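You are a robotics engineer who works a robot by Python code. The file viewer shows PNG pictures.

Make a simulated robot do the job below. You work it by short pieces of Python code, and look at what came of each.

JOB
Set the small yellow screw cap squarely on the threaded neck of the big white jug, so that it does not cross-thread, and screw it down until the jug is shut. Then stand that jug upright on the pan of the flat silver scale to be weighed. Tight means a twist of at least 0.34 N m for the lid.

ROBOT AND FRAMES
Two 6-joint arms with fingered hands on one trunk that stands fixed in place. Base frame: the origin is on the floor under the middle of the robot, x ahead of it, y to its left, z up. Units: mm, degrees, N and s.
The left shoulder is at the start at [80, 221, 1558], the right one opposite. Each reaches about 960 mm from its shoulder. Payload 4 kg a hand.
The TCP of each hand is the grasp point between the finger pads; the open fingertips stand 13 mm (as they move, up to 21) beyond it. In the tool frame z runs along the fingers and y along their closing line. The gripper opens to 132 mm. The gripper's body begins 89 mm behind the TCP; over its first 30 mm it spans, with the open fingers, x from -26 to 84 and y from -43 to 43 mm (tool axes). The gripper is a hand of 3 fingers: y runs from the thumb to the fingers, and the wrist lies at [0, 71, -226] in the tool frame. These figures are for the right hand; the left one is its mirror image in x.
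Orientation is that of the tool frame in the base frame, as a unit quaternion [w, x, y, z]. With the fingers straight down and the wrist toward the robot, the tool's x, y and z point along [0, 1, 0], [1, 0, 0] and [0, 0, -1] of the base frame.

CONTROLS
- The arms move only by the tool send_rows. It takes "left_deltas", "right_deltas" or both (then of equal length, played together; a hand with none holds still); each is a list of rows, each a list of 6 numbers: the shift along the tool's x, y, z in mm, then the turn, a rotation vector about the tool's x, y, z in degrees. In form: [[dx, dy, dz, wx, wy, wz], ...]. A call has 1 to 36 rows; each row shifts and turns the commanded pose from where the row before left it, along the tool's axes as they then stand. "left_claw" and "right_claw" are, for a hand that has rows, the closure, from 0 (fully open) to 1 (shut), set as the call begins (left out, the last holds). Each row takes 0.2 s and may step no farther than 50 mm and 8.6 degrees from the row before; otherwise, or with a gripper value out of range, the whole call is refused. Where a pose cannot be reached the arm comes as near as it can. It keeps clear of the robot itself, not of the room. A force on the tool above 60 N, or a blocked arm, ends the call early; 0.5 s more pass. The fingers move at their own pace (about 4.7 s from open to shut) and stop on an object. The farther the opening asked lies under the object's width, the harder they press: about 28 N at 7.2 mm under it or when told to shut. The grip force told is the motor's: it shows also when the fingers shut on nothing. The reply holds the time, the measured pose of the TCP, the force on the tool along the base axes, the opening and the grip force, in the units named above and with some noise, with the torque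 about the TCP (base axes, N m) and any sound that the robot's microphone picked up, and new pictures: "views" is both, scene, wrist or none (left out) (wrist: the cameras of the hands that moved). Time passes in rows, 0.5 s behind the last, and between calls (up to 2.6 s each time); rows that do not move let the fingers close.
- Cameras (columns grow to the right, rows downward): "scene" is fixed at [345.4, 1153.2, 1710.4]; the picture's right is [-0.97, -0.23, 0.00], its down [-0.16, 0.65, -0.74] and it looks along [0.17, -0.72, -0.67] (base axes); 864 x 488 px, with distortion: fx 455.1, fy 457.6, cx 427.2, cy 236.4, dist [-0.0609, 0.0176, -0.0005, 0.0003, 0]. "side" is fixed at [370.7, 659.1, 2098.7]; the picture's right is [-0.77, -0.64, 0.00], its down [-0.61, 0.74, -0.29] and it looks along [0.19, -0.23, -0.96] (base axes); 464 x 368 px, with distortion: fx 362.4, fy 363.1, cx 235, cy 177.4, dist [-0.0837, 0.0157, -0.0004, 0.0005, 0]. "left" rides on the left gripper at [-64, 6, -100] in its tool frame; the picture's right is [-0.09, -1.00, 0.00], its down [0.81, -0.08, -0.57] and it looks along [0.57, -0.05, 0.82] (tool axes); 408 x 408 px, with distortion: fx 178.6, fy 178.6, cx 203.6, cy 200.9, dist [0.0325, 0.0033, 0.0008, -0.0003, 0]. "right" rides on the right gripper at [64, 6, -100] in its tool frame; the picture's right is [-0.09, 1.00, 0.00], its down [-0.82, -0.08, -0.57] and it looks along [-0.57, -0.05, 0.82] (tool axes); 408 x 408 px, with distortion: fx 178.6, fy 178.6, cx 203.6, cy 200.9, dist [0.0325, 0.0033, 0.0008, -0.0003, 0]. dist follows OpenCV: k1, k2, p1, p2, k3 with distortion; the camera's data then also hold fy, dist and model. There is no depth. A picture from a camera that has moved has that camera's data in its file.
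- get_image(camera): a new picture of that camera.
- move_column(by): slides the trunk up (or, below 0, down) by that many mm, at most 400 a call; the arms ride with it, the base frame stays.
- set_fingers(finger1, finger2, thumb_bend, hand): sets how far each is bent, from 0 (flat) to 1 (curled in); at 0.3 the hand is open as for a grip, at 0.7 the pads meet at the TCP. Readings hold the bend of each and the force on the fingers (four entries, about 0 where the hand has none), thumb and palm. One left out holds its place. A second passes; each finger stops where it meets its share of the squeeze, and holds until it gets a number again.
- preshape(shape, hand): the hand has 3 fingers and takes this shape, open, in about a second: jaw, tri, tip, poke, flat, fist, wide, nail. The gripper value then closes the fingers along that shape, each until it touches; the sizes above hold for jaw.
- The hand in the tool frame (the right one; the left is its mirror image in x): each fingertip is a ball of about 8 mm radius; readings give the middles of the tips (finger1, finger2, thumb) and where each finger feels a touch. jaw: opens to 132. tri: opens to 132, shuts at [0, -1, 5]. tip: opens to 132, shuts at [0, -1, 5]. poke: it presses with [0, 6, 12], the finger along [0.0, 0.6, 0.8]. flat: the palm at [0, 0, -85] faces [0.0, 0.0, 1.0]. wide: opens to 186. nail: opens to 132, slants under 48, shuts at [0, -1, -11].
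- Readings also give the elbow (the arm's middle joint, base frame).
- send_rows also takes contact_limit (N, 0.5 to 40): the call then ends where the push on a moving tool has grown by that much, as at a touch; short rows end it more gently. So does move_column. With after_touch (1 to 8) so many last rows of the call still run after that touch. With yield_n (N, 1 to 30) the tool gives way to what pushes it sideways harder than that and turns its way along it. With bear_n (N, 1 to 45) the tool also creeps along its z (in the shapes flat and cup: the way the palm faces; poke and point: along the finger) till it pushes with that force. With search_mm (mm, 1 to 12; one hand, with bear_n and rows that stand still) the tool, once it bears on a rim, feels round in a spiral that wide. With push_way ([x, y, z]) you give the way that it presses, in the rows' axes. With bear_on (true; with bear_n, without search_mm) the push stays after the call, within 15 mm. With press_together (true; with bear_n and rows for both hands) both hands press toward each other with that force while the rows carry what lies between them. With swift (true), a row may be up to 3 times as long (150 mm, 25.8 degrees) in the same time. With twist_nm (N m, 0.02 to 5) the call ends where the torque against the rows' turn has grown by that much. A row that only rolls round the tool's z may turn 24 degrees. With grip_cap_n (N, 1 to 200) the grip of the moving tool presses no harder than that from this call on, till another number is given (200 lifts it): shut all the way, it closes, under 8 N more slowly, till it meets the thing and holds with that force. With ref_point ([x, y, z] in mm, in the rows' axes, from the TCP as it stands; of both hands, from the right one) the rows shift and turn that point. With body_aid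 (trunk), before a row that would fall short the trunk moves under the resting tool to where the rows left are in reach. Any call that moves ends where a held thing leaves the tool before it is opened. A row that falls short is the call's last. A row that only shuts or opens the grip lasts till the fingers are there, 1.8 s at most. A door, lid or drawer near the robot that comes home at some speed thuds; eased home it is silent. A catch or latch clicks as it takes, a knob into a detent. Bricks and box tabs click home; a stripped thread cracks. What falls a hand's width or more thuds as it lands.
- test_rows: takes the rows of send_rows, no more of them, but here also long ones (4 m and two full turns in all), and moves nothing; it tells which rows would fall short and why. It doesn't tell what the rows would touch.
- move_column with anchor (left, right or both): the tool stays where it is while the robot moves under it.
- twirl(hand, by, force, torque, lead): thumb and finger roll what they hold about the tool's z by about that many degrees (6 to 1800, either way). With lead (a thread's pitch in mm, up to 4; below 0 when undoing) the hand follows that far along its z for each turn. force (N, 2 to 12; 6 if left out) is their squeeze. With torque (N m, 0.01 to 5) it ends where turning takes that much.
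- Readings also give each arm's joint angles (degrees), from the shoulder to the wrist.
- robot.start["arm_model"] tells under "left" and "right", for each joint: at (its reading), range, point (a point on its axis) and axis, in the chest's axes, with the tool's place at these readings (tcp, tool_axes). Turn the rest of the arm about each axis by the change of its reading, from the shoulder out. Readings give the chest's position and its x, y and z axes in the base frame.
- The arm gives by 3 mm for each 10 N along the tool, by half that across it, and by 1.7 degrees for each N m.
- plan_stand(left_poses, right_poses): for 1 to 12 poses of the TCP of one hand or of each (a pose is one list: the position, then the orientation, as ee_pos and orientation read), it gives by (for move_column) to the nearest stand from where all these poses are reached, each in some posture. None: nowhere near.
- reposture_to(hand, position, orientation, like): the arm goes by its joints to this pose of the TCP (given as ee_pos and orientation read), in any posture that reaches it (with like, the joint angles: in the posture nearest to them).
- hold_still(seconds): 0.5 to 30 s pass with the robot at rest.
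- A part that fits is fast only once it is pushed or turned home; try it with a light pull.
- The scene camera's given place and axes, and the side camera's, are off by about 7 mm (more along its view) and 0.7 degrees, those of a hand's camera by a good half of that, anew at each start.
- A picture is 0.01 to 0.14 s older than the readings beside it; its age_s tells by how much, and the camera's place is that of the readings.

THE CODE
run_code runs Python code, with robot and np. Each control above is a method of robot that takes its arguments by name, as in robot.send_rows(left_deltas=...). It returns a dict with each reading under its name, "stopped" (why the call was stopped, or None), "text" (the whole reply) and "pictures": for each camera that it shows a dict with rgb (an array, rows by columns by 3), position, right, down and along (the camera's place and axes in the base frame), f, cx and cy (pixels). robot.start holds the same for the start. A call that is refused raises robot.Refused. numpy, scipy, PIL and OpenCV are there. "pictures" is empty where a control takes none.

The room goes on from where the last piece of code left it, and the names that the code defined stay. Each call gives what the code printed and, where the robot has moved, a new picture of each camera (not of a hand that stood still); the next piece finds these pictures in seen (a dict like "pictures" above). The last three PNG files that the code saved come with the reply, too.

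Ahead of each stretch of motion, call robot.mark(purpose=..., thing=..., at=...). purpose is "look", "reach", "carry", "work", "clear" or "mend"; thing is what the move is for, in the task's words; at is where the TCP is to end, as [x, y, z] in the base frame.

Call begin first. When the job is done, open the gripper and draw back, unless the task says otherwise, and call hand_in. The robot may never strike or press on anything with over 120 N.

Request:
begin()

```text
The code runs in /workdir/runs/start0.
t: 0.0
left_ee_pos: [214.7, 624.0, 941.7]
left_orientation: [-0.001, 0.707, 0.707, -0.001]
left_ft_force: [-0.8, 0.9, 0.3]
left_moment: [0.02, 0.02, 0.0]
left_opening: 132.2
left_finger_force: 0.1
left_shape: jaw
left_bend: [0.3, 0.3, 0.3]
left_finger forces: [0.0, 0.0, 0.0, 0.0, 0.0, 0.0]
left_fingertips: [[-12.0, 73.4, 5.6], [12.0, 73.9, 4.4], [-0.1, -75.0, 4.0]]
left_joint angles: [63.3, 10.9, 0.0, 80.5, -37.0, -107.9, -69.8]
left_elbow: [129.2, 314.3, 1199.1]
right_ee_pos: [600.6, -220.7, 941.9]
right_orientation: [0.0, 0.707, 0.707, -0.001]
right_ft_force: [-1.4, -0.7, -0.7]
right_moment: [-0.01, -0.01, 0.01]
right_opening: 131.7
right_finger_force: 0.0
right_shape: jaw
right_bend: [0.3, 0.3, 0.3]
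right_finger forces: [0.0, 0.0, 0.0, 0.0, 0.0, 0.0]
right_fingertips: [[12.2, 73.7, 4.1], [-11.6, 74.1, 4.8], [0.0, -75.8, 4.0]]
right_joint angles: [0.0, 39.2, 0.0, 36.5, 0.0, -115.6, 0.0]
right_elbow: [346.1, -223.5, 1290.2]
trunk travel left (down, up): [-811.0, 29.0]
chest position: [3.5, 1.5, 1557.5]
chest axes: [[1.0, 0.0, -0.0024], [0.0, 1.0, -0.0009], [0.0024, 0.0009, 1.0]]
at 0 s; pictures: scene, right, left, side
```

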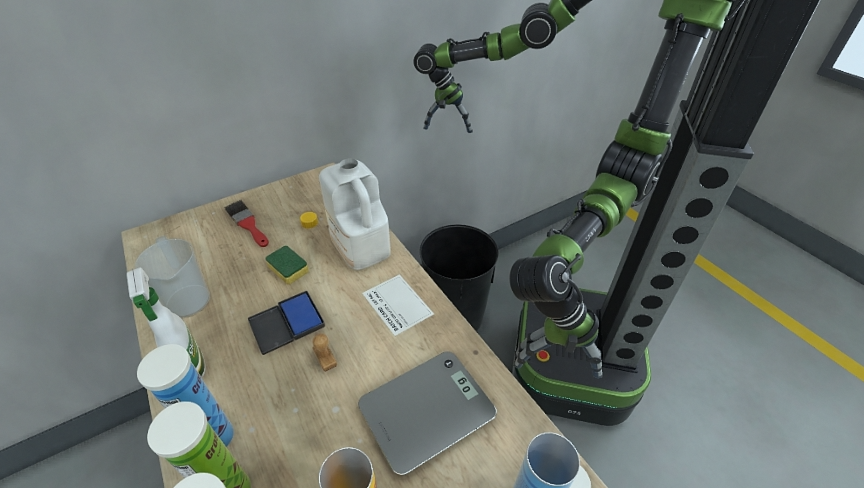

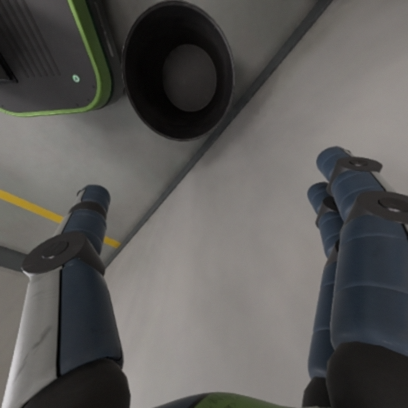

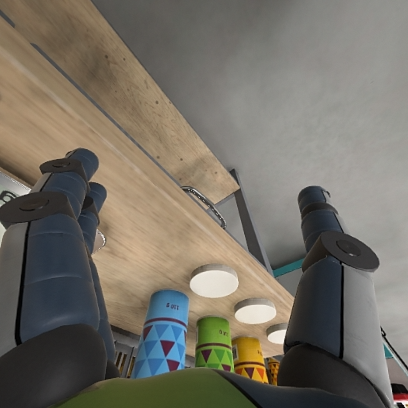

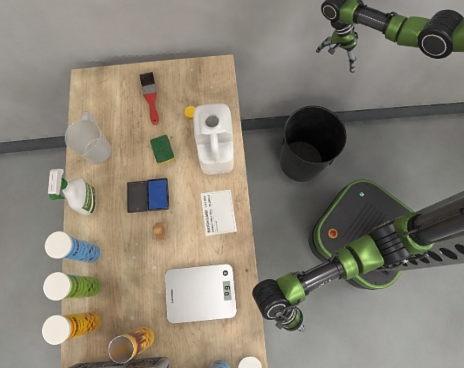

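```python
import numpy as np, cv2, json
from PIL import Image
S=robot.start
print(S.keys())
for k,v in S['pictures'].items():
    print(k,{a:(b if a!='rgb' else b.shape) for a,b in v.items()})
print(json.dumps(S['arm_model'],default=str))
def crop(p,x0,y0,x1,y1,s,name):
    im=Image.fromarray(p['rgb'][y0:y1,x0:x1]).resize(((x1-x0)*s,(y1-y0)*s),Image.BICUBIC)
    im.save(name)
P=S['pictures']
crop(P['scene'],280,140,420,290,7,'a.png')
crop(P['side'],170,90,250,190,10,'b.png')
crop(P['side'],0,0,464,368,3,'c.png')
```

```text
dict_keys(['stopped', 'text', 't', 'left_ee_pos', 'left_orientation', 'left_ft_force', 'left_moment', 'left_opening', 'left_finger_force', 'left_shape', 'left_bend', 'left_finger forces', 'left_fingertips', 'left_joint angles', 'left_elbow', 'right_ee_pos', 'right_orientation', 'right_ft_force', 'right_moment', 'right_opening', 'right_finger_force', 'right_shape', 'right_bend', 'right_finger forces', 'right_fingertips', 'right_joint angles', 'right_elbow', 'trunk travel left (down, up)', 'chest position', 'chest axes', 'pictures', 'arm_model'])
scene {'position': array([ 345.4, 1153.2, 1710.4]), 'right': array([-0.9727, -0.232 ,  0.    ]), 'down': array([-0.1554,  0.6514, -0.7427]), 'along': array([ 0.1723, -0.7224, -0.6696]), 'f': 455.1, 'cx': 427.2, 'cy': 236.4, 'fy': 457.6, 'dist': array([-0.0609,  0.0176, -0.0005,  0.0003,  0.    ]), 'model': 'radial', 'age_s': 0.015, 'rgb': (488, 864, 3)}
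right {'position': array([ 606.3, -156.7, 1042.8]), 'right': array([ 9.957e-01, -9.320e-02,  5.000e-04]), 'down': array([-0.0764, -0.8135,  0.5765]), 'along': array([-0.0533, -0.5741, -0.8171]), 'f': 178.6, 'cx': 203.6, 'cy': 200.9, 'fy': 178.6, 'dist': array([ 0.0325,  0.0033,  0.0008, -0.0003,  0.    ]), 'model': 'radial', 'age_s': 0.017, 'rgb': (408, 408, 3)}
left {'position': array([ 221.7,  560.8, 1039.8]), 'right': array([-9.957e-01, -9.260e-02,  7.000e-04]), 'down': array([-0.0754,  0.8153,  0.5741]), 'along': array([-0.0537,  0.5716, -0.8188]), 'f': 178.6, 'cx': 203.6, 'cy': 200.9, 'fy': 178.6, 'dist': array([ 0.0325,  0.0033,  0.0008, -0.0003,  0.    ]), 'model': 'radial', 'age_s': 0.017, 'rgb': (408, 408, 3)}
side {'position': array([ 370.7,  659.1, 2098.7]), 'right': array([-0.7707, -0.6372,  0.    ]), 'down': array([-0.6092,  0.7368, -0.2932]), 'along': array([ 0.1868, -0.226 , -0.9561]), 'f': 362.4, 'cx': 235.0, 'cy': 177.4, 'fy': 363.1, 'dist': array([-0.0837,  0.0157, -0.0004,  0.0005,  0.    ]), 'model': 'radial', 'age_s': 0.033, 'rgb': (368, 464, 3)}
{"left": {"at": [63.26, 10.89, 0.0, 80.54, -37.03, -107.92, -69.76], "range": [[-107.0, 107.0], [-66.0, 124.0], [0.0, 0.0], [2.0, 147.0], [-164.0, 164.0], [-115.0, 115.0], [-172.0, 172.0]], "point": [[76.0, 219.3, 104.1], [76.2, 219.4, 0.5], [86.1, 238.5, -109.9], [125.8, 316.3, -360.3], [175.5, 414.8, -395.3], [280.1, 622.5, -389.1], [235.3, 622.5, -442.9]], "axis": [[-0.0024, -0.0009, 1.0], [0.893, -0.45, 0.0017], [0.0, 0.0, 0.0], [0.893, -0.45, 0.0017], [-0.4498, -0.8928, -0.0268], [0.7211, -0.3452, -0.6007], [0.6398, -0.0007, 0.7685]], "slides": [false, false, false, false, false, false, false], "tcp": [210.2, 622.7, -615.0], "tool_axes": [[-0.0001, 1.0, 0.001], [1.0, 0.0001, 0.0038], [0.0038, 0.001, -1.0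]]}, "right": {"at": [0.0, 39.15, 0.0, 36.51, 0.0, -115.59, 0.0], "range": [[-107.0, 107.0], [-66.0, 124.0], [0.0, 0.0], [2.0, 147.0], [-164.0, 164.0], [-115.0, 115.0], [-172.0, 172.0]], "point": [[76.0, -222.4, 103.7], [76.2, -222.3, 0.1], [147.5, -222.2, -87.0], [343.1, -222.0, -266.1], [439.8, -222.0, -329.7], [665.3, -221.9, -386.8], [620.5, -221.9, -440.6]], "axis": [[0.0024, 0.0009, -1.0], [0.0, -1.0, -0.0009], [0.0, 0.0, 0.0], [0.0, -1.0, -0.0009], [0.9694, 0.0003, -0.2454], [0.0, -1.0, -0.0009], [-0.64, 0.0007, -0.7684]], "slides": [false, false, false, false, false, false, false], "tcp": [595.4, -221.7, -612.7], "tool_axes": [[0.0, 1.0, 0.0008], [1.0, 0.0, 0.0036], [0.0036, 0.0008, -1.0]]}}
at 0 s; pictures: a.png, b.png, c.png
```

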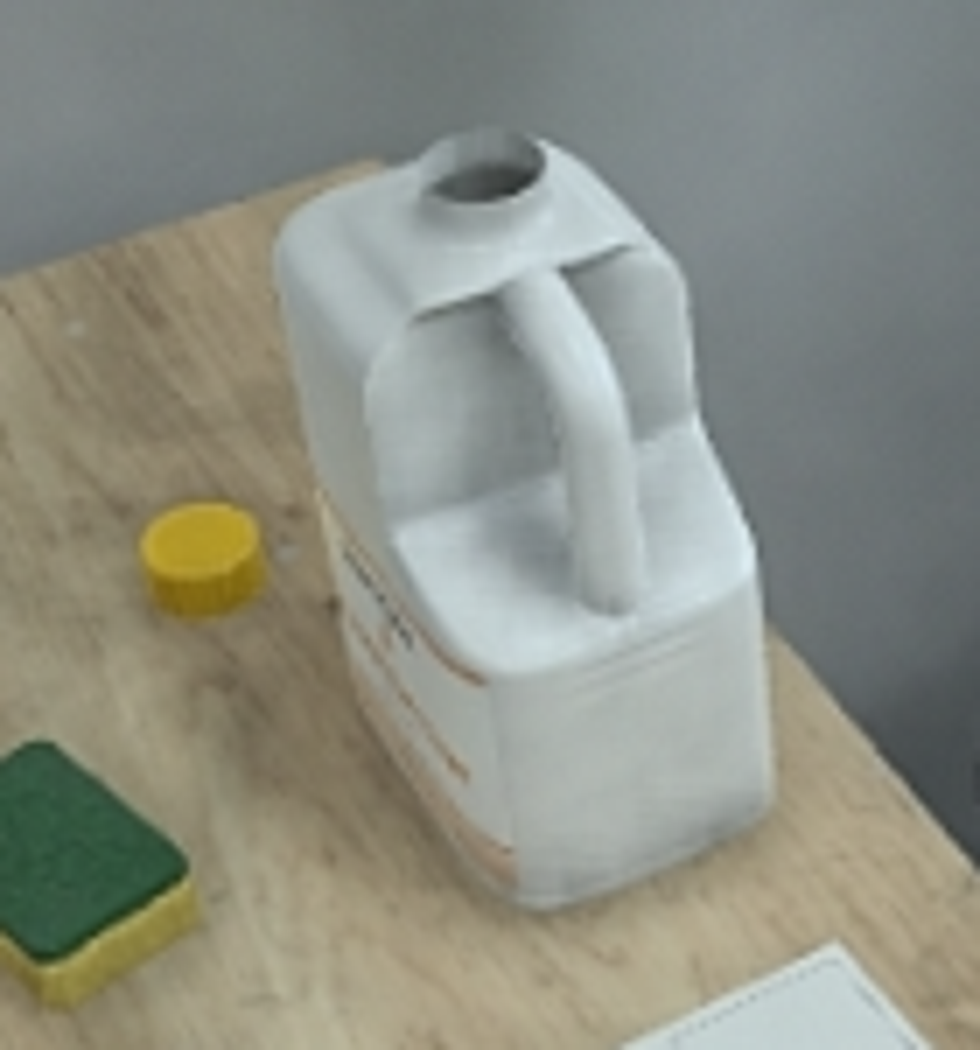

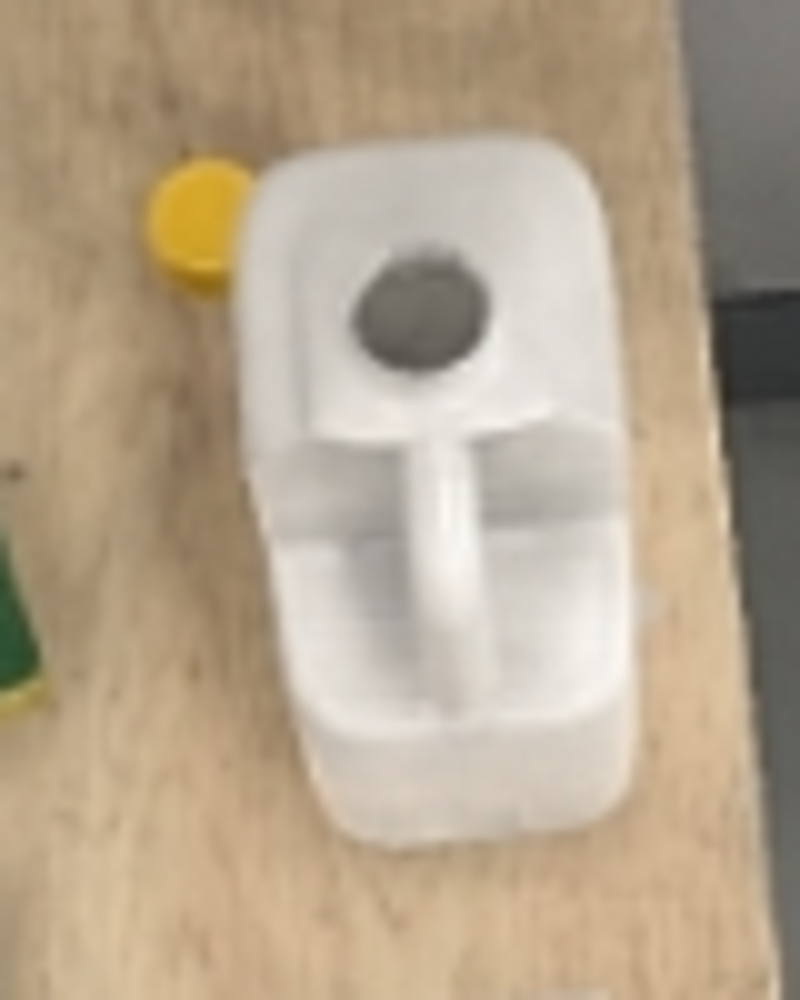

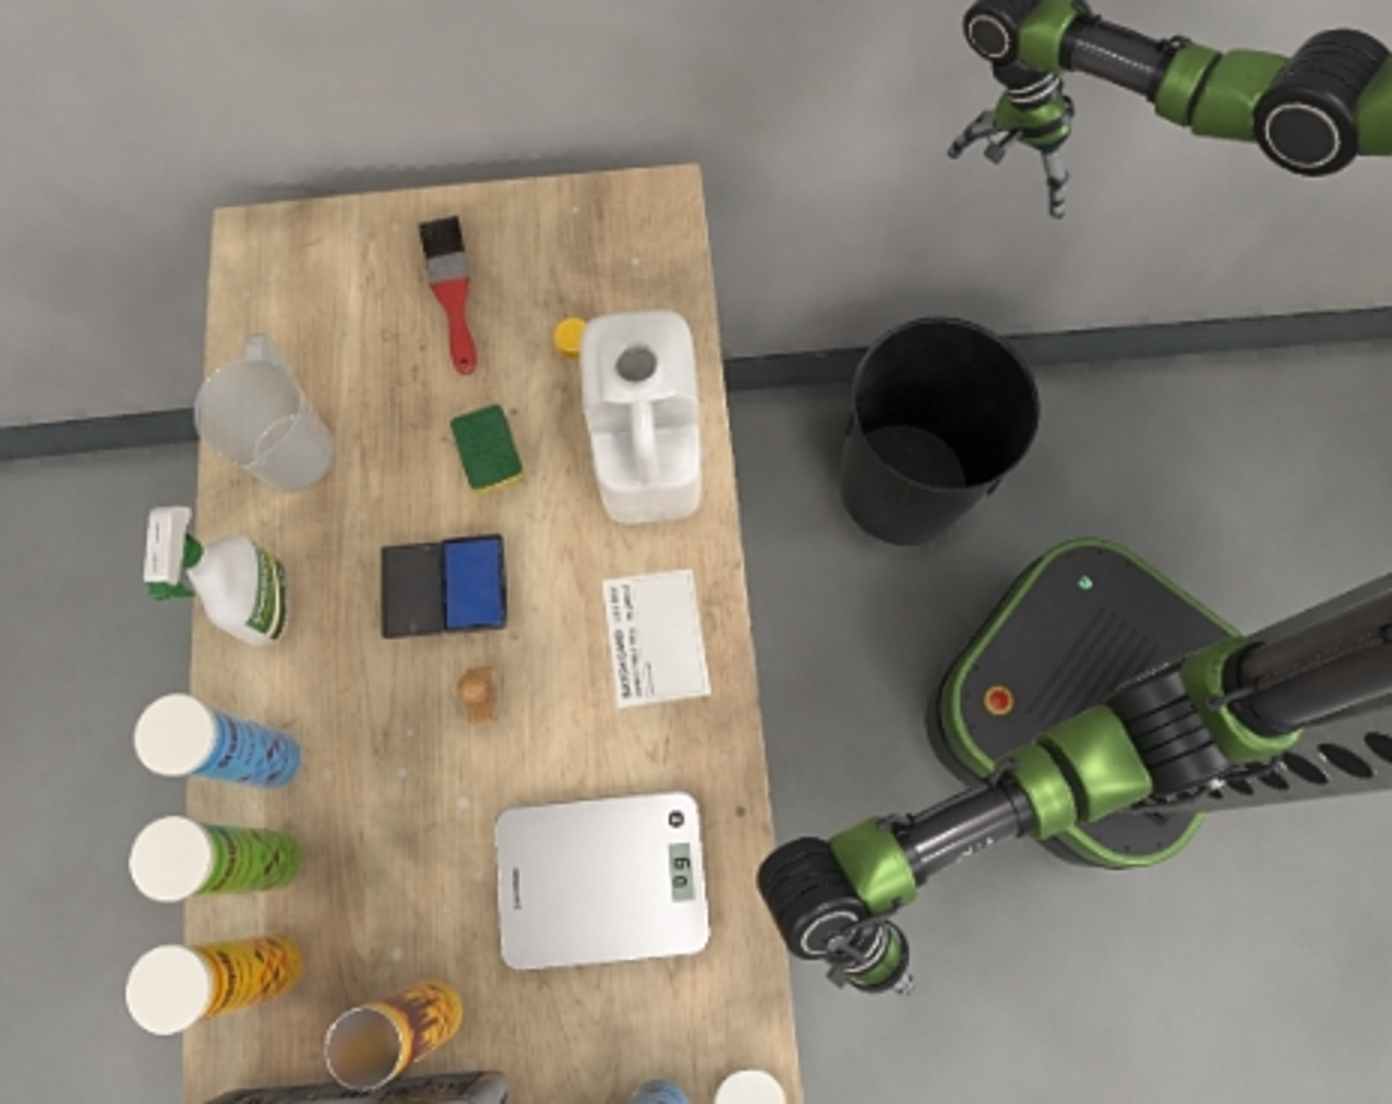

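```python
def K(p): return np.array([[p['f'],0,p['cx']],[0,p.get('fy',p['f']),p['cy']],[0,0,1.]])
def Rc(p): return np.array([p['right'],p['down'],p['along']]).T
def ray(p,uv):
    n=cv2.undistortPointsIter(np.array([[uv]],float),K(p),np.array(p['dist'],float),None,None,(3,100,1e-9))[0,0]
    d=Rc(p)@np.array([n[0],n[1],1.]); return np.array(p['position'],float),d/np.linalg.norm(d)
def proj(p,X):
    X=np.atleast_2d(np.array(X,float)); c=(X-p['position'])@Rc(p)
    return cv2.projectPoints(c,np.zeros(3),np.zeros(3),K(p),np.array(p['dist'],float))[0][:,0]
def tri(*obs):
    A=np.zeros((3,3));b=np.zeros(3);L=[]
    for p,uv in obs:
        o,d=ray(p,uv);M=np.eye(3)-np.outer(d,d);A+=M;b+=M@o;L.append((o,M))
    X=np.linalg.solve(A,b)
    return X.round(1),[round(float(np.linalg.norm(M@(X-o))),1) for o,M in L]
def onz(p,uv,z):
    o,d=ray(p,uv);return o+d*(z-o[2])/d[2]
r=robot.get_image(camera='scene')
print(r.keys(), r['text'][:300])
def avg(cam,n=8):
    L=[robot.get_image(camera=cam)['pictures'][cam] for i in range(n)]
    p=dict(L[-1]);p['rgbf']=np.mean([l['rgb'].astype(float) for l in L],0);p['rgb']=p['rgbf'].round().astype(np.uint8)
    for k in ['position','right','down','along']: p[k]=np.mean([l[k] for l in L],0)
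    return p
sc=avg('scene',4);sd=avg('side',4)
print(robot.get_image(camera='scene')['text'][:100])
crop(sc,100,130,620,488,3,'a.png')
crop(sc,290,150,390,240,12,'b.png')
crop(sd,175,95,240,150,18,'c.png')
```

```text
dict_keys(['stopped', 'text', 'taken', 'pictures']) taken
taken
at 0 s; pictures: a.png, b.png, c.png
```

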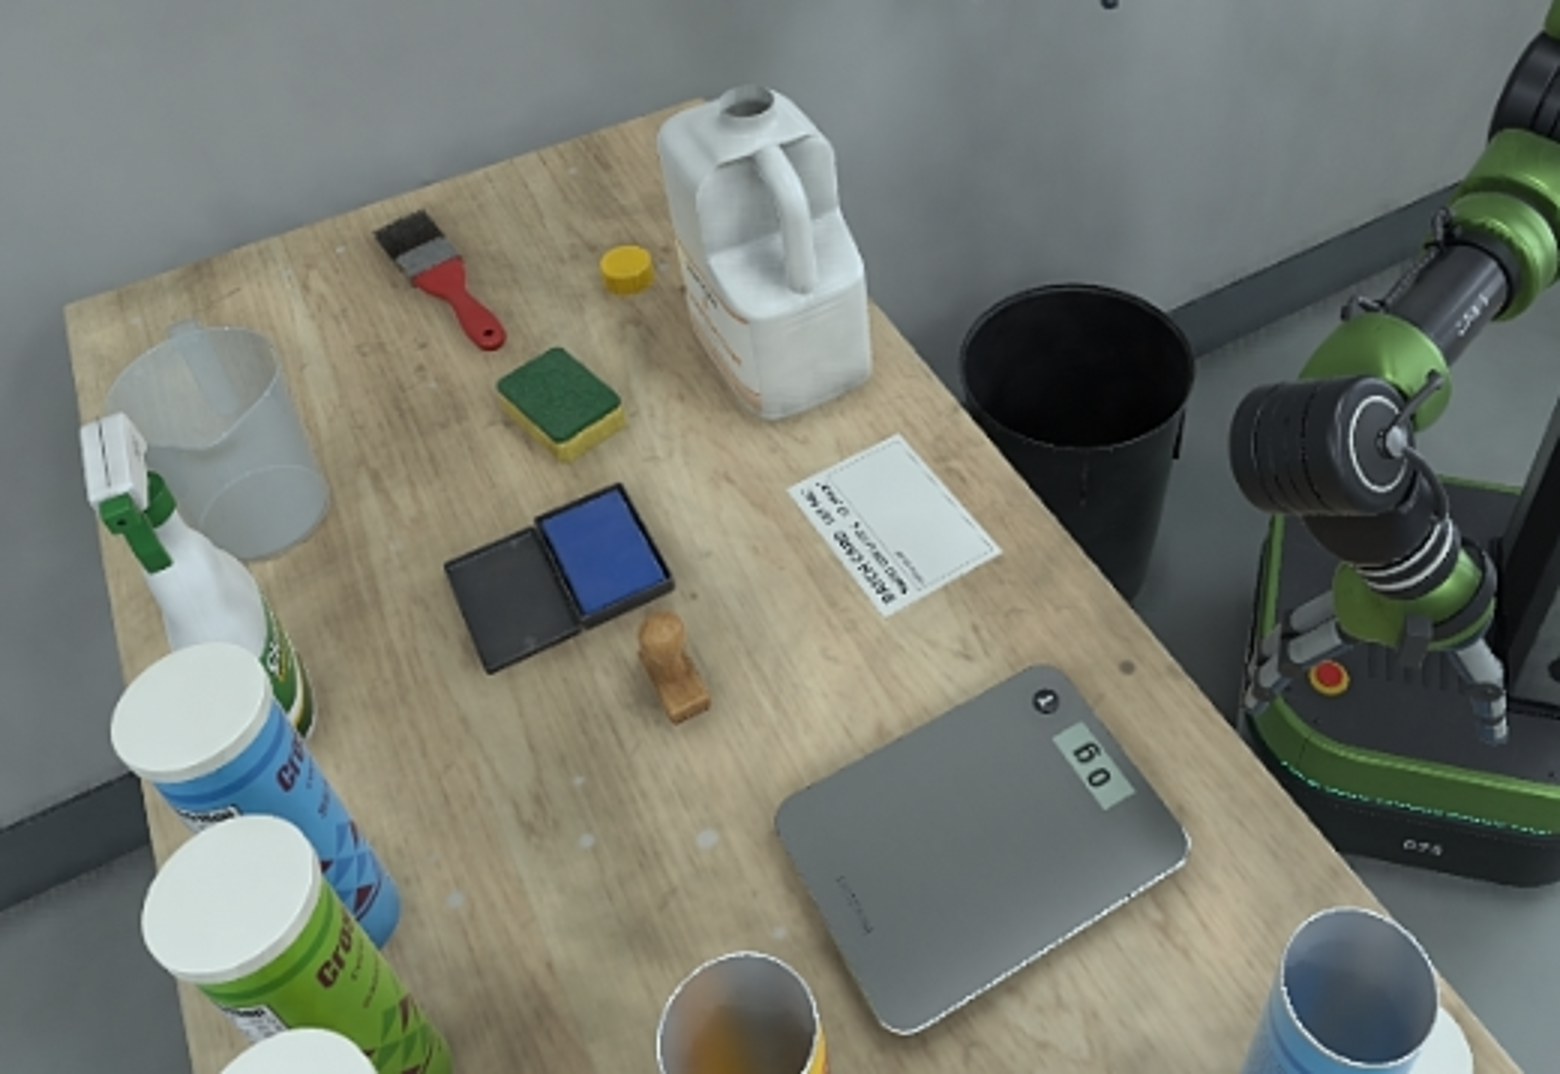

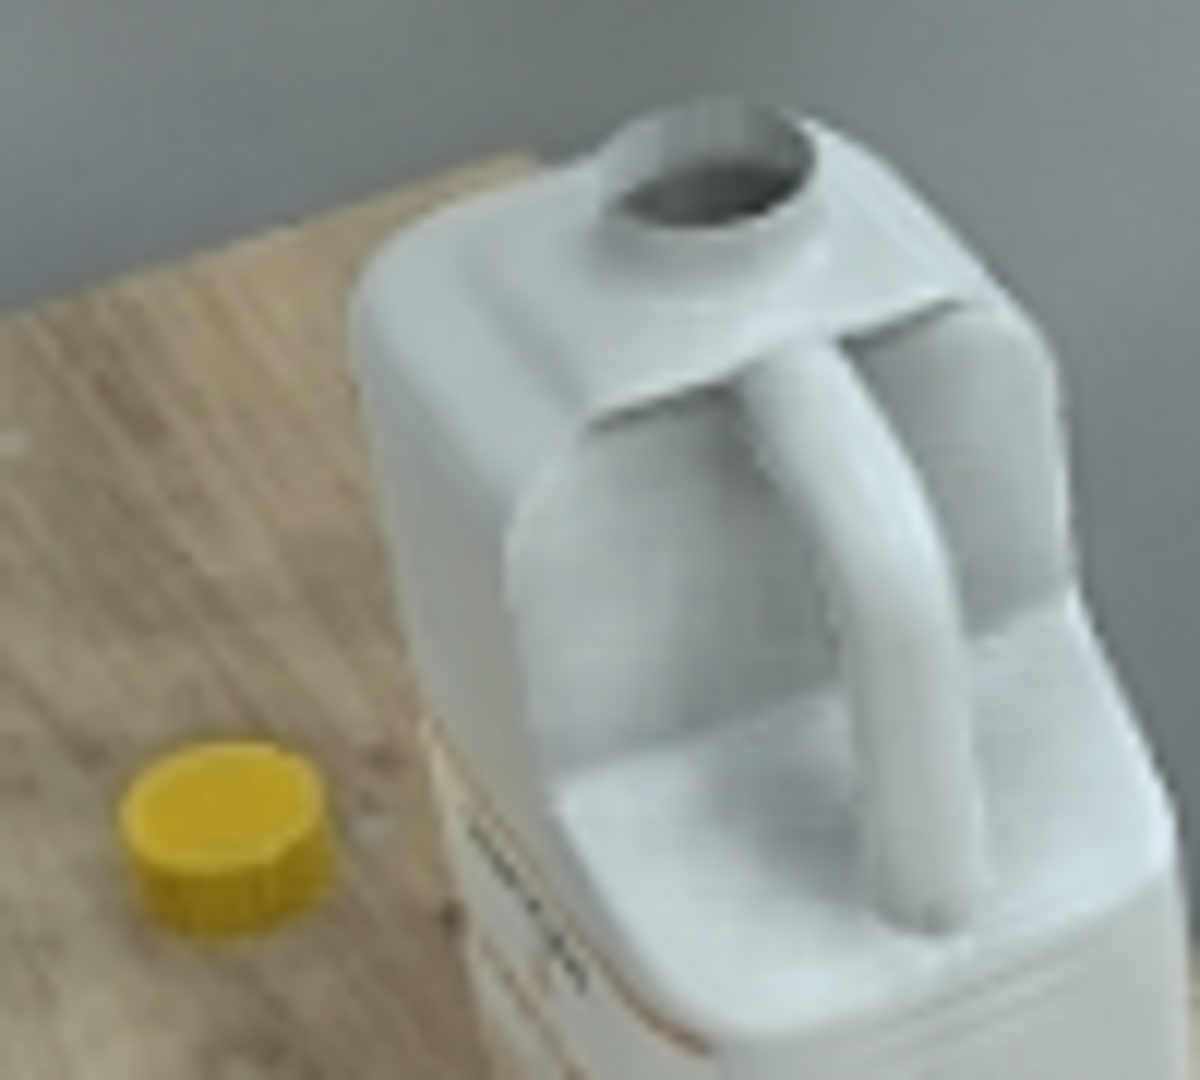

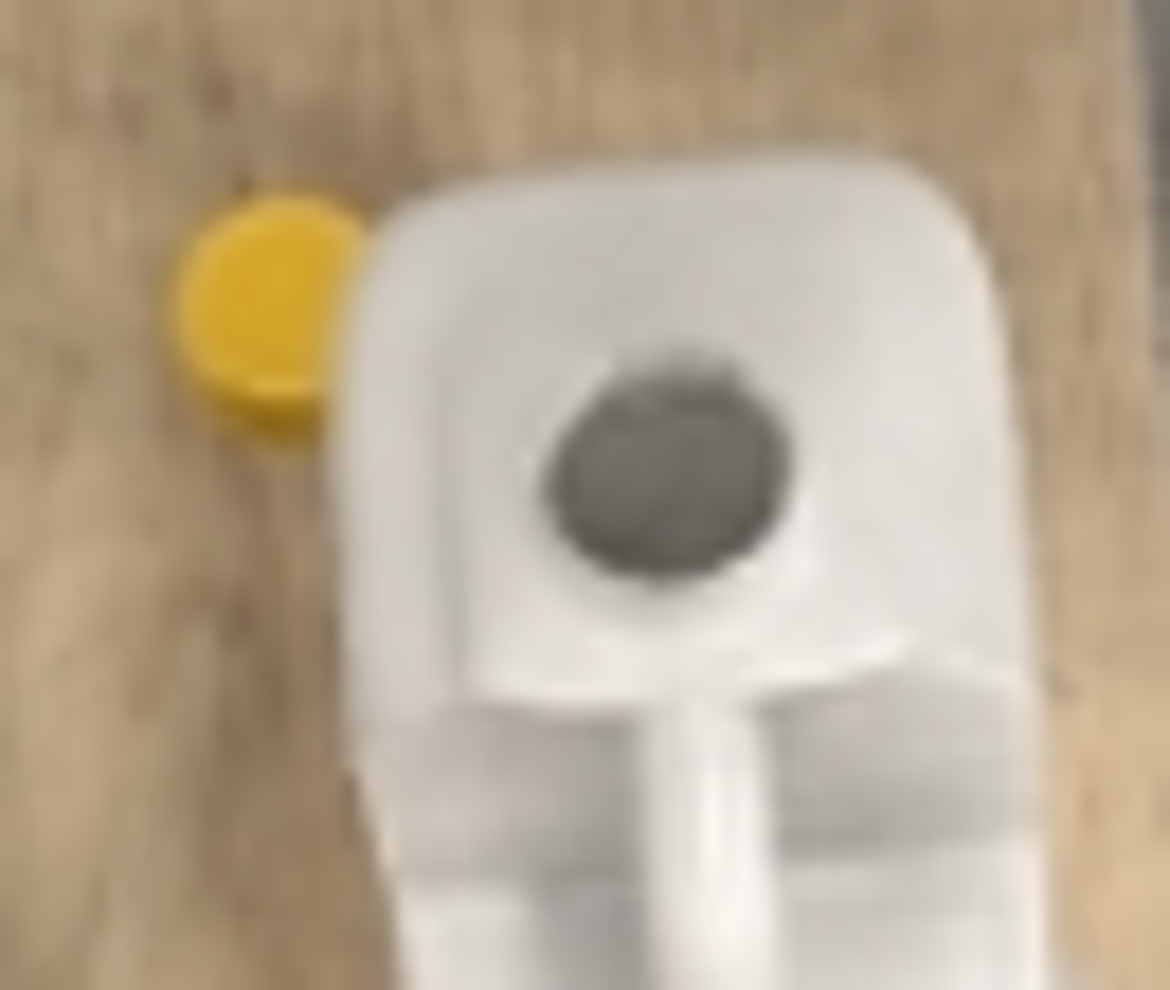

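```python
def px(x0,y0,s): return lambda X,Y:(x0+X/s-.5,y0+Y/s-.5)
A=px(100,130,3);B=px(290,150,12);C=px(175,95,18);D=px(0,0,3);E=px(170,90,10);F=px(280,140,7)
pairs={'cap':(B(224,805),C(278,298)),'neck':(B(708,162),C(668,460)),
'tableFL':(A(64,306),D(215,209)),
'card1':(A(897,434),D(692,570)),'card2':(A(1002,552),D(711,695)),'card3':(A(887,617),D(618,708)),'card4':(A(787,489),D(603,580)),
'button':(A(1045,701),D(676,819)),'disp':(A(1093,766),D(682,872)),'knot':(A(1127,667),D(740,811)),'spot':(A(707,838),D(463,803)),
'brushhole':(A(488,334),D(464,362)),'spot2':(A(586,840),D(403,773)),'spot3':(A(456,899),D(327,775)),
'bluecan':(A(191,706),D(175,735)),'greencan':(A(230,895),D(170,858)),
'jug step L':(B(555,790),E(275,545)),'jug step R':(B(1072,595),E(622,520)),'handle foot':(B(925,925),E(457,712)),
'shoulder L':(B(585,432),E(312,436)),'shoulder R':(B(965,300),E(555,410)),
}
for k,(a,b) in pairs.items(): print(k,tri((sc,a),(sd,b)))
```

```text
cap (array([890.1, 288.6, 911.5]), [0.0, 0.0])
neck (array([ 721.3,  342.9, 1143.9]), [1.0, 1.0])
tableFL (array([1398.2,  442. ,  883.6]), [3.2, 3.2])
card1 (array([593.1, 417.3, 887.9]), [0.8, 0.8])
card2 (array([483.4, 514.2, 885.3]), [0.4, 0.4])
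card3 (array([553.1, 591.4, 884.5]), [1.5, 1.5])
card4 (array([664.6, 491. , 882.9]), [0.2, 0.2])
button (array([425.1, 643. , 899.6]), [1.3, 1.3])
disp (array([384.9, 681.2, 895.4]), [1.3, 1.3])
knot (array([376.6, 591.7, 882.4]), [2.3, 2.3])
spot (array([618.5, 780.2, 877.4]), [0.2, 0.2])
brushhole (array([975. , 395.9, 898.2]), [1.8, 1.8])
spot2 (array([693.6, 800.1, 876.5]), [0.9, 0.9])
spot3 (array([757. , 857.1, 876.7]), [0.3, 0.3])
bluecan (array([ 816.9,  886. , 1117. ]), [2.3, 2.3])
greencan (array([ 741.4,  965. , 1112. ]), [1.3, 1.3])
jug step L (array([ 744.8,  398.7, 1031.1]), [1.9, 1.9])
jug step R (array([ 662.7,  323.9, 1037.8]), [1.2, 1.2])
handle foot (array([ 669. ,  400.2, 1012.6]), [2.2, 2.2])
shoulder L (array([ 732.9,  384.5, 1108.6]), [2.4, 2.4])
shoulder R (array([ 677.9,  333.1, 1113.3]), [0.7, 0.7])
at 0 s; pictures: none, as the robot has not moved
```

```python
from scipy.spatial.transform import Rotation as Rot, Slerp
from scipy.optimize import least_squares
AM=S['arm_model']
CH0=np.array(S['chest position']);CA=np.array(S['chest axes']).T
def fk(h,q,chz=None,full=False):
    m=AM[h];R=np.eye(3);t=np.zeros(3);pts=[];axs=[]
    for i in range(7):
        p=np.array(m['point'][i]);a=np.array(m['axis'][i])
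        pts.append(R@p+t);axs.append(R@a)
        if i==2: continue
        Ri=Rot.from_rotvec(a/np.linalg.norm(a)*np.radians(q[i]-m['at'][i])).as_matrix()
        t=R@(p-Ri@p)+t;R=R@Ri
    ch=CH0.copy()
    if chz is not None: ch[2]=chz
    T=CA@(R@np.array(m['tcp'])+t)+ch;RT=CA@R@np.array(m['tool_axes']).T
    if full: return T,RT,np.array(pts)@CA.T+ch,np.array(axs)@CA.T
    return T,RT
def q2R(q): return Rot.from_quat([q[1],q[2],q[3],q[0]]).as_matrix()
def R2q(R):
    q=Rot.from_matrix(R).as_quat();return [float(q[3]),float(q[0]),float(q[1]),float(q[2])]
IDX=[0,1,3,4,5,6]
def ik(h,p,R,chz,q0):
    rg=np.array(AM[h]['range'])[IDX]
    def f(x):
        q=np.zeros(7);q[IDX]=x;T,RT=fk(h,q,chz)
        return np.r_[T-p,300*Rot.from_matrix(RT@R.T).as_rotvec()]
    x0=np.clip(np.array(q0,float)[IDX],rg[:,0]+.01,rg[:,1]-.01)
    s=least_squares(f,x0,bounds=(rg[:,0],rg[:,1]),max_nfev=60)
    q=np.zeros(7);q[IDX]=s.x;return q,float(np.linalg.norm(s.fun))
np.set_printoptions(precision=2,suppress=True,linewidth=160)
for h in ['left','right']:
    T,RT,pts,axs=fk(h,S[h+'_joint angles'],full=True);print(h,T,pts)
for n,uv in {'FR':D(698,165),'near':D(803,1100),'mid':D(750,640)}.items(): print(n,onz(sd,uv,883))
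for n,uv in {'w1':D(728,392),'w2':D(1392,338),'w3':D(0,462)}.items(): print(n,onz(sd,uv,0))
print('bin',tri((sc,A(1077,365)),(sd,D(944,404))))
for e in [2,5,10,15,20,30,40]:
    q=[0,90,0,e,0,0,0];T,RT,pts,axs=fk('left',q,full=True);print(e,np.linalg.norm(pts[5]-pts[1]))
def overlay(p,pts,box,s,name,cols=None):
    x0,y0,x1,y1=box
    im=np.array(Image.fromarray(p['rgb'][y0:y1,x0:x1]).resize(((x1-x0)*s,(y1-y0)*s),Image.BICUBIC))
    for i,uv in enumerate(proj(p,pts)):
        cv2.circle(im,(int(round((uv[0]+.5-x0)*s)),int(round((uv[1]+.5-y0)*s))),2,(255,0,0) if cols is None else cols[i],-1)
    if name: Image.fromarray(im).save(name)
    return im
def tips(r,h): return np.array(r[h+'_fingertips'])@q2R(r[h+'_orientation']).T+r[h+'_ee_pos']
allp=np.vstack([tips(S,'left'),tips(S,'right'),fk('left',S['left_joint angles'],full=True)[2],fk('right',S['right_joint angles'],full=True)[2]])
overlay(sc,allp,(400,0,570,145),8,'a.png');overlay(sc,allp,(500,235,630,390),8,'b.png');overlay(sd,allp,(305,0,464,85),9,'c.png');
```

```text
left [212.04 623.63 941.25] [[  79.75  220.89 1661.22]
 [  79.7   220.9  1557.62]
 [  89.33  239.92 1447.18]
 [ 128.4   317.57 1196.63]
 [ 177.94  416.05 1161.37]
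 [ 282.41  623.83 1167.01]
 [ 237.5   623.74 1113.3 ]]
right [ 597.87 -220.75  943.99] [[  79.75 -220.81 1661.22]
 [  79.7  -220.8  1557.62]
 [ 150.87 -220.78 1470.41]
 [ 346.19 -220.74 1291.01]
 [ 442.79 -220.8  1227.24]
 [ 668.19 -220.75 1169.76]
 [ 623.29 -220.8  1116.04]]
FR [940.29 -12.17 883.  ]
near [143.89 777.69 883.  ]
mid [489.74 437.45 883.  ]
w1 [ 944.34 -105.88    0.  ]
w2 [ -101.94 -1153.95     0.  ]
w3 [2047.26 1003.04    0.  ]
bin (array([ 531. , -156.8,  443.7]), [2.3, 2.3])
2 718.1446651149812
5 719.5622020800834
10 720.8308248243297
15 720.7301451226816
20 719.2603557883047
30 712.2273266808081
40 699.7856066656627
at 0 s; pictures: a.png, b.png, c.png
```

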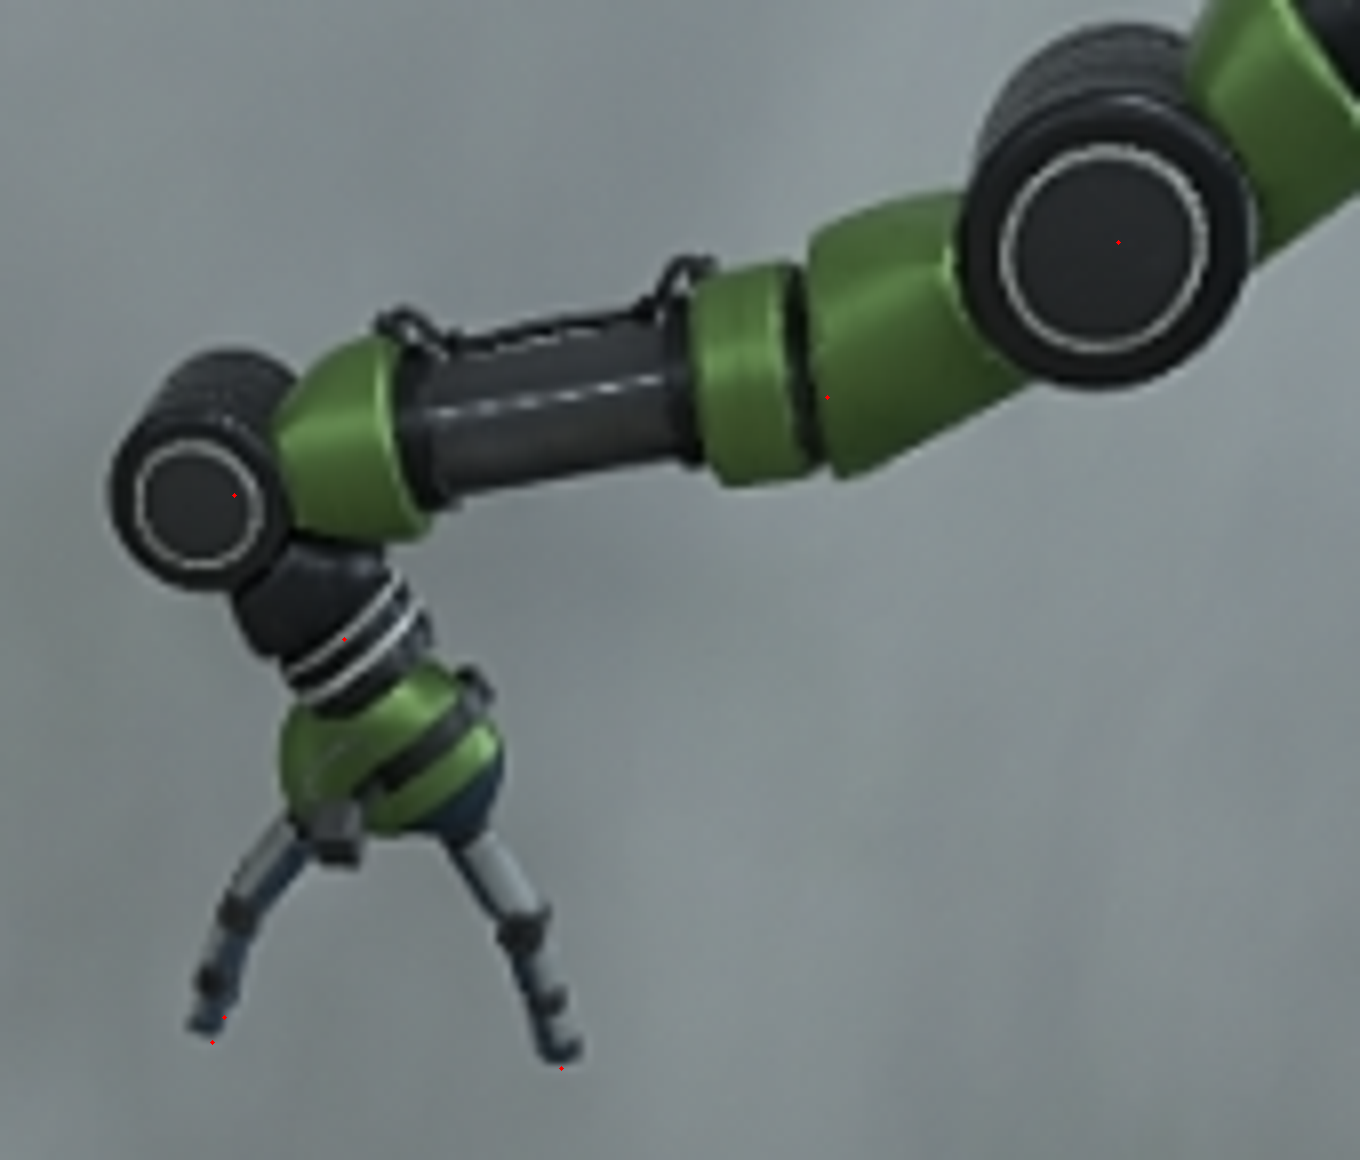

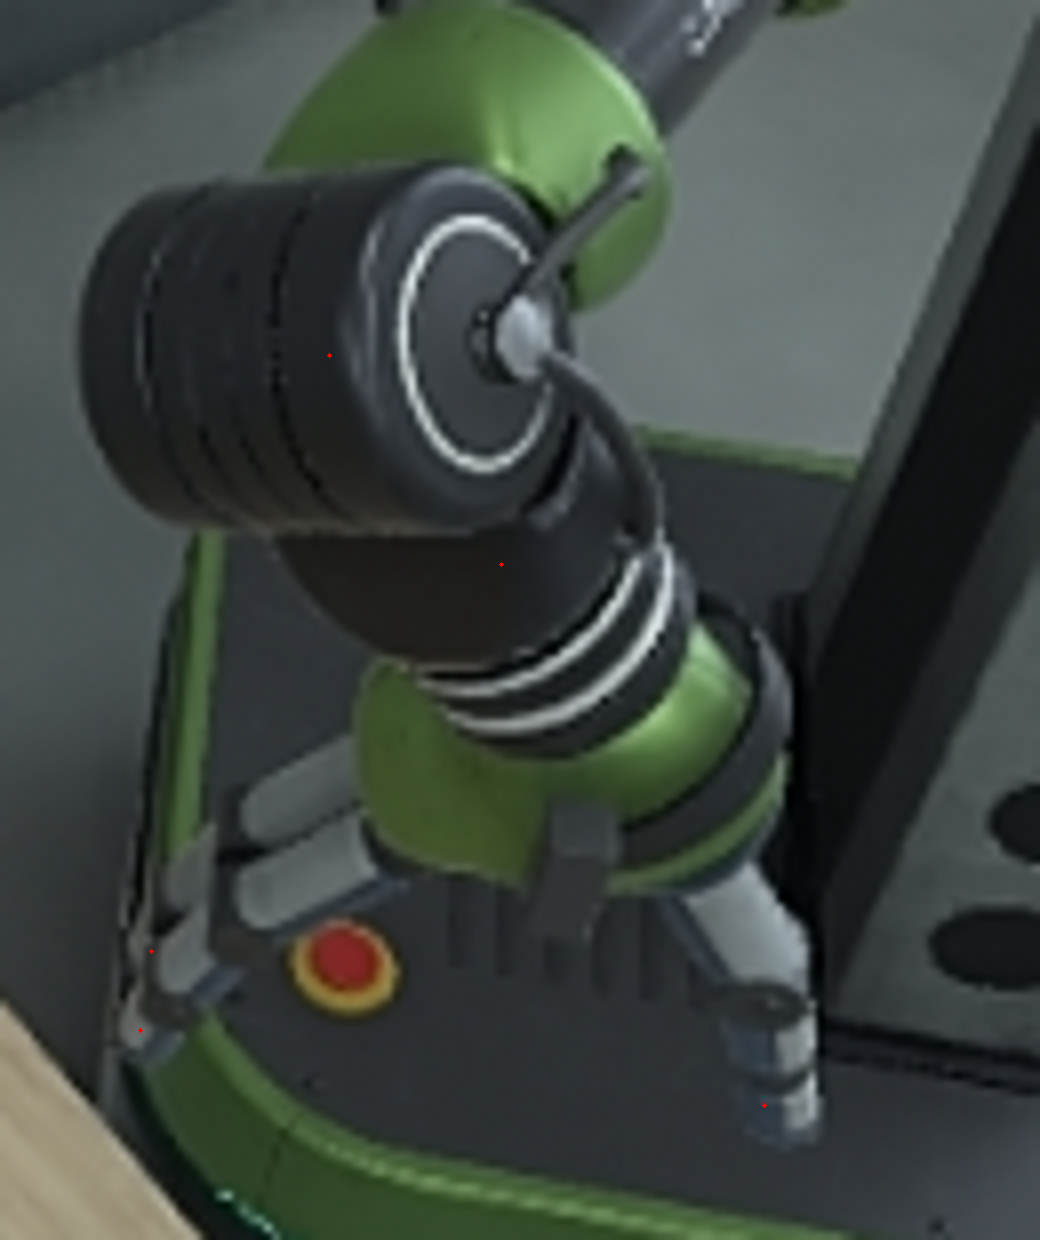

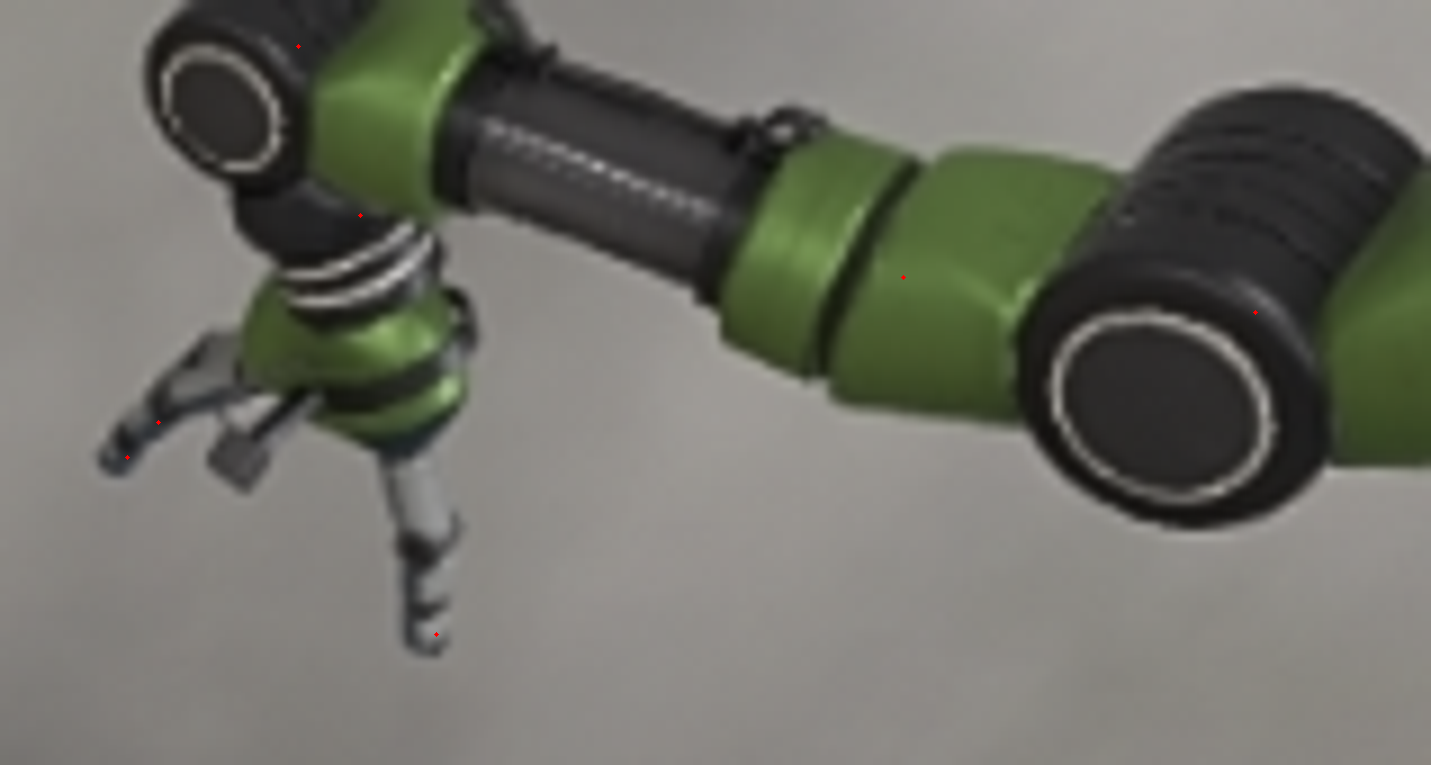

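```python
G=px(400,0,8);H=px(500,235,8);I_=px(305,0,9)
tl=tips(S,'left');tr=tips(S,'right')
_,_,pl,al=fk('left',S['left_joint angles'],full=True);_,_,pr,ar=fk('right',S['right_joint angles'],full=True)
def adj(p,x):
    q=dict(p);R=Rot.from_rotvec(np.radians(x[3:6])).as_matrix()@Rc(p)
    q['position']=p['position']+x[:3];q['right'],q['down'],q['along']=R.T;return q
known=[('sc',tr[0],G(205,1022),.6),('sc',tr[2],G(557,1048),.6),('sc',tl[2],H(783,1113),.6),('sc',tl[1],H(152,1042),.8),
('sd',tr[0],I_(117,458),.6),('sd',tr[2],I_(425,637),.5)]
flat=['tableFL','card1','card2','card3','card4','knot','spot','spot2','spot3']
use=flat+['cap','neck','button','disp','brushhole','bluecan','greencan']
def unpack(x): return {'sc':adj(sc,x[:6]),'sd':adj(sd,x[6:12])},x[12],x[13],x[14],dict(zip(use,x[15:].reshape(-1,3)))
def res(x):
    c,zt,w1,w2,X=unpack(x);r=[x[:3]/6,x[3:6]/.5,x[6:9]/6,x[9:12]/.5]
    for n,P_,uv,s in known: r.append((proj(c[n],P_)[0]-uv)/s)
    for n,P_,uv,s in [('sc',pr[5]+[2,0,-1]-ar[5]*w1,G(198,503),.6),('sd',pr[5]+[2,0,-1]-ar[5]*w1,I_(221,108),.6),('sc',pr[3]-ar[3]*w2,G(1104,248),.6),('sd',pr[3]-ar[3]*w2,I_(1162,407),.6),('sc',pl[5]+[2,0,0]-al[5]*w1,H(478,343),1.)]:
        r.append((proj(c[n],P_)[0]-uv)/s)
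    for k in use:
        r.append((proj(c['sc'],X[k])[0]-pairs[k][0])/.5);r.append((proj(c['sd'],X[k])[0]-pairs[k][1])/.5)
        if k in flat: r.append([(X[k][2]-zt)/.5])
    return np.concatenate(r)
x0=np.r_[np.zeros(12),883,45,60,np.concatenate([tri((sc,pairs[k][0]),(sd,pairs[k][1]))[0] for k in use])]
s=least_squares(res,x0);cal=s.x;c,zt,w1,w2,X=unpack(s.x)
print(s.x[:15],2*s.cost,len(s.fun)-len(s.x));print(s.fun[12:34])
for k in X: print(k,X[k])
scA,sdA=c['sc'],c['sd']
for k,(a,b) in pairs.items():
    if k not in use: print(k,tri((scA,a),(sdA,b)))
```

```text
[  1.06 -12.87  -6.19   0.37  -0.19  -0.21  -3.38  -1.13   1.11  -0.05  -0.08  -0.15 882.21  35.1   47.96] 17.820588175972368 44
[-0.15  0.16  0.   -0.15  0.07 -0.64 -0.3  -0.79 -0.5   0.3  -0.48 -0.34 -0.37  0.63  0.22 -0.21  1.08  0.55  0.51  0.18 -0.07  0.47]
tableFL [1396.21  435.58  882.2 ]
card1 [592.9  412.99 882.22]
card2 [483.02 511.35 882.21]
card3 [552.15 588.06 882.24]
card4 [662.78 488.51 882.16]
knot [376.14 590.01 882.18]
spot [616.65 777.18 882.21]
spot2 [691.28 796.82 882.2 ]
spot3 [754.07 852.59 882.24]
cap [889.88 281.83 904.29]
neck [ 720.37  336.97 1137.08]
button [424.78 640.83 899.9 ]
disp [385.   679.19 896.59]
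brushhole [974.24 390.34 893.94]
bluecan [ 811.84  881.02 1122.66]
greencan [ 735.98  959.22 1120.05]
jug step L (array([ 743.7,  393.8, 1026. ]), [1.0, 1.0])
jug step R (array([ 661.9,  318.2, 1030.6]), [0.8, 0.8])
handle foot (array([ 667.9,  395.6, 1007.4]), [1.8, 1.8])
shoulder L (array([ 731.7,  379.3, 1102.9]), [1.3, 1.3])
shoulder R (array([ 677. ,  327.3, 1106.3]), [1.5, 1.5])
at 0 s; pictures: none, as the robot has not moved
```

```python
ZT=882.2
neck=X['neck'].copy();cap=X['cap'].copy()
def jugframe(ang): 
    a=np.array([np.cos(np.radians(ang)),np.sin(np.radians(ang)),0]);return a,np.array([a[1],-a[0],0])
def rrect(c,a,b,a0,a1,w,rad,z,n=8):
    P_=[]
    for (ca,cb,t0) in [(a1-rad,w/2-rad,0),(a0+rad,w/2-rad,90),(a0+rad,-w/2+rad,180),(a1-rad,-w/2+rad,270)]:
        for t in np.radians(np.linspace(t0,t0+90,n)):
            P_.append(np.array([c[0],c[1],z])+a*(ca+rad*np.cos(t))+b*(cb+rad*np.sin(t)))
    return np.array(P_+[P_[0]])
def circ(c,r,n=40): 
    t=np.linspace(0,2*np.pi,n);return np.array(c)+np.c_[r*np.cos(t),r*np.sin(t),0*t]
def lines(p,Ls,box,s,name=None):
    x0,y0,x1,y1=box
    im=np.array(Image.fromarray(p['rgb'][y0:y1,x0:x1]).resize(((x1-x0)*s,(y1-y0)*s),Image.BICUBIC))
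    cols=[(255,0,0),(0,0,255),(0,200,0),(255,0,255),(0,200,200),(255,120,0)]
    for i,L in enumerate(Ls):
        uv=(proj(p,L)+.5-[x0,y0])*s-.5
        cv2.polylines(im,[(uv*16).round().astype(np.int32)],False,cols[i%6],1,cv2.LINE_AA,4)
    if name: Image.fromarray(im).save(name)
    return im
ja,jb=jugframe(135)
Ls=[rrect(neck,ja,jb,-52,95,111,18,ZT+5),rrect(neck,ja,jb,-52,95,111,18,1010),rrect(neck,ja,jb,-52,28,111,12,1090),circ(neck,20),circ(cap,22),circ(cap-[0,0,22],22)]
im1=lines(scA,Ls,(290,150,400,280),8);im2=lines(sdA,Ls,(175,95,245,175),13)
Image.fromarray(np.hstack([im1,im2])).save('a.png')
```

```text
at 0 s; pictures: a.png
```

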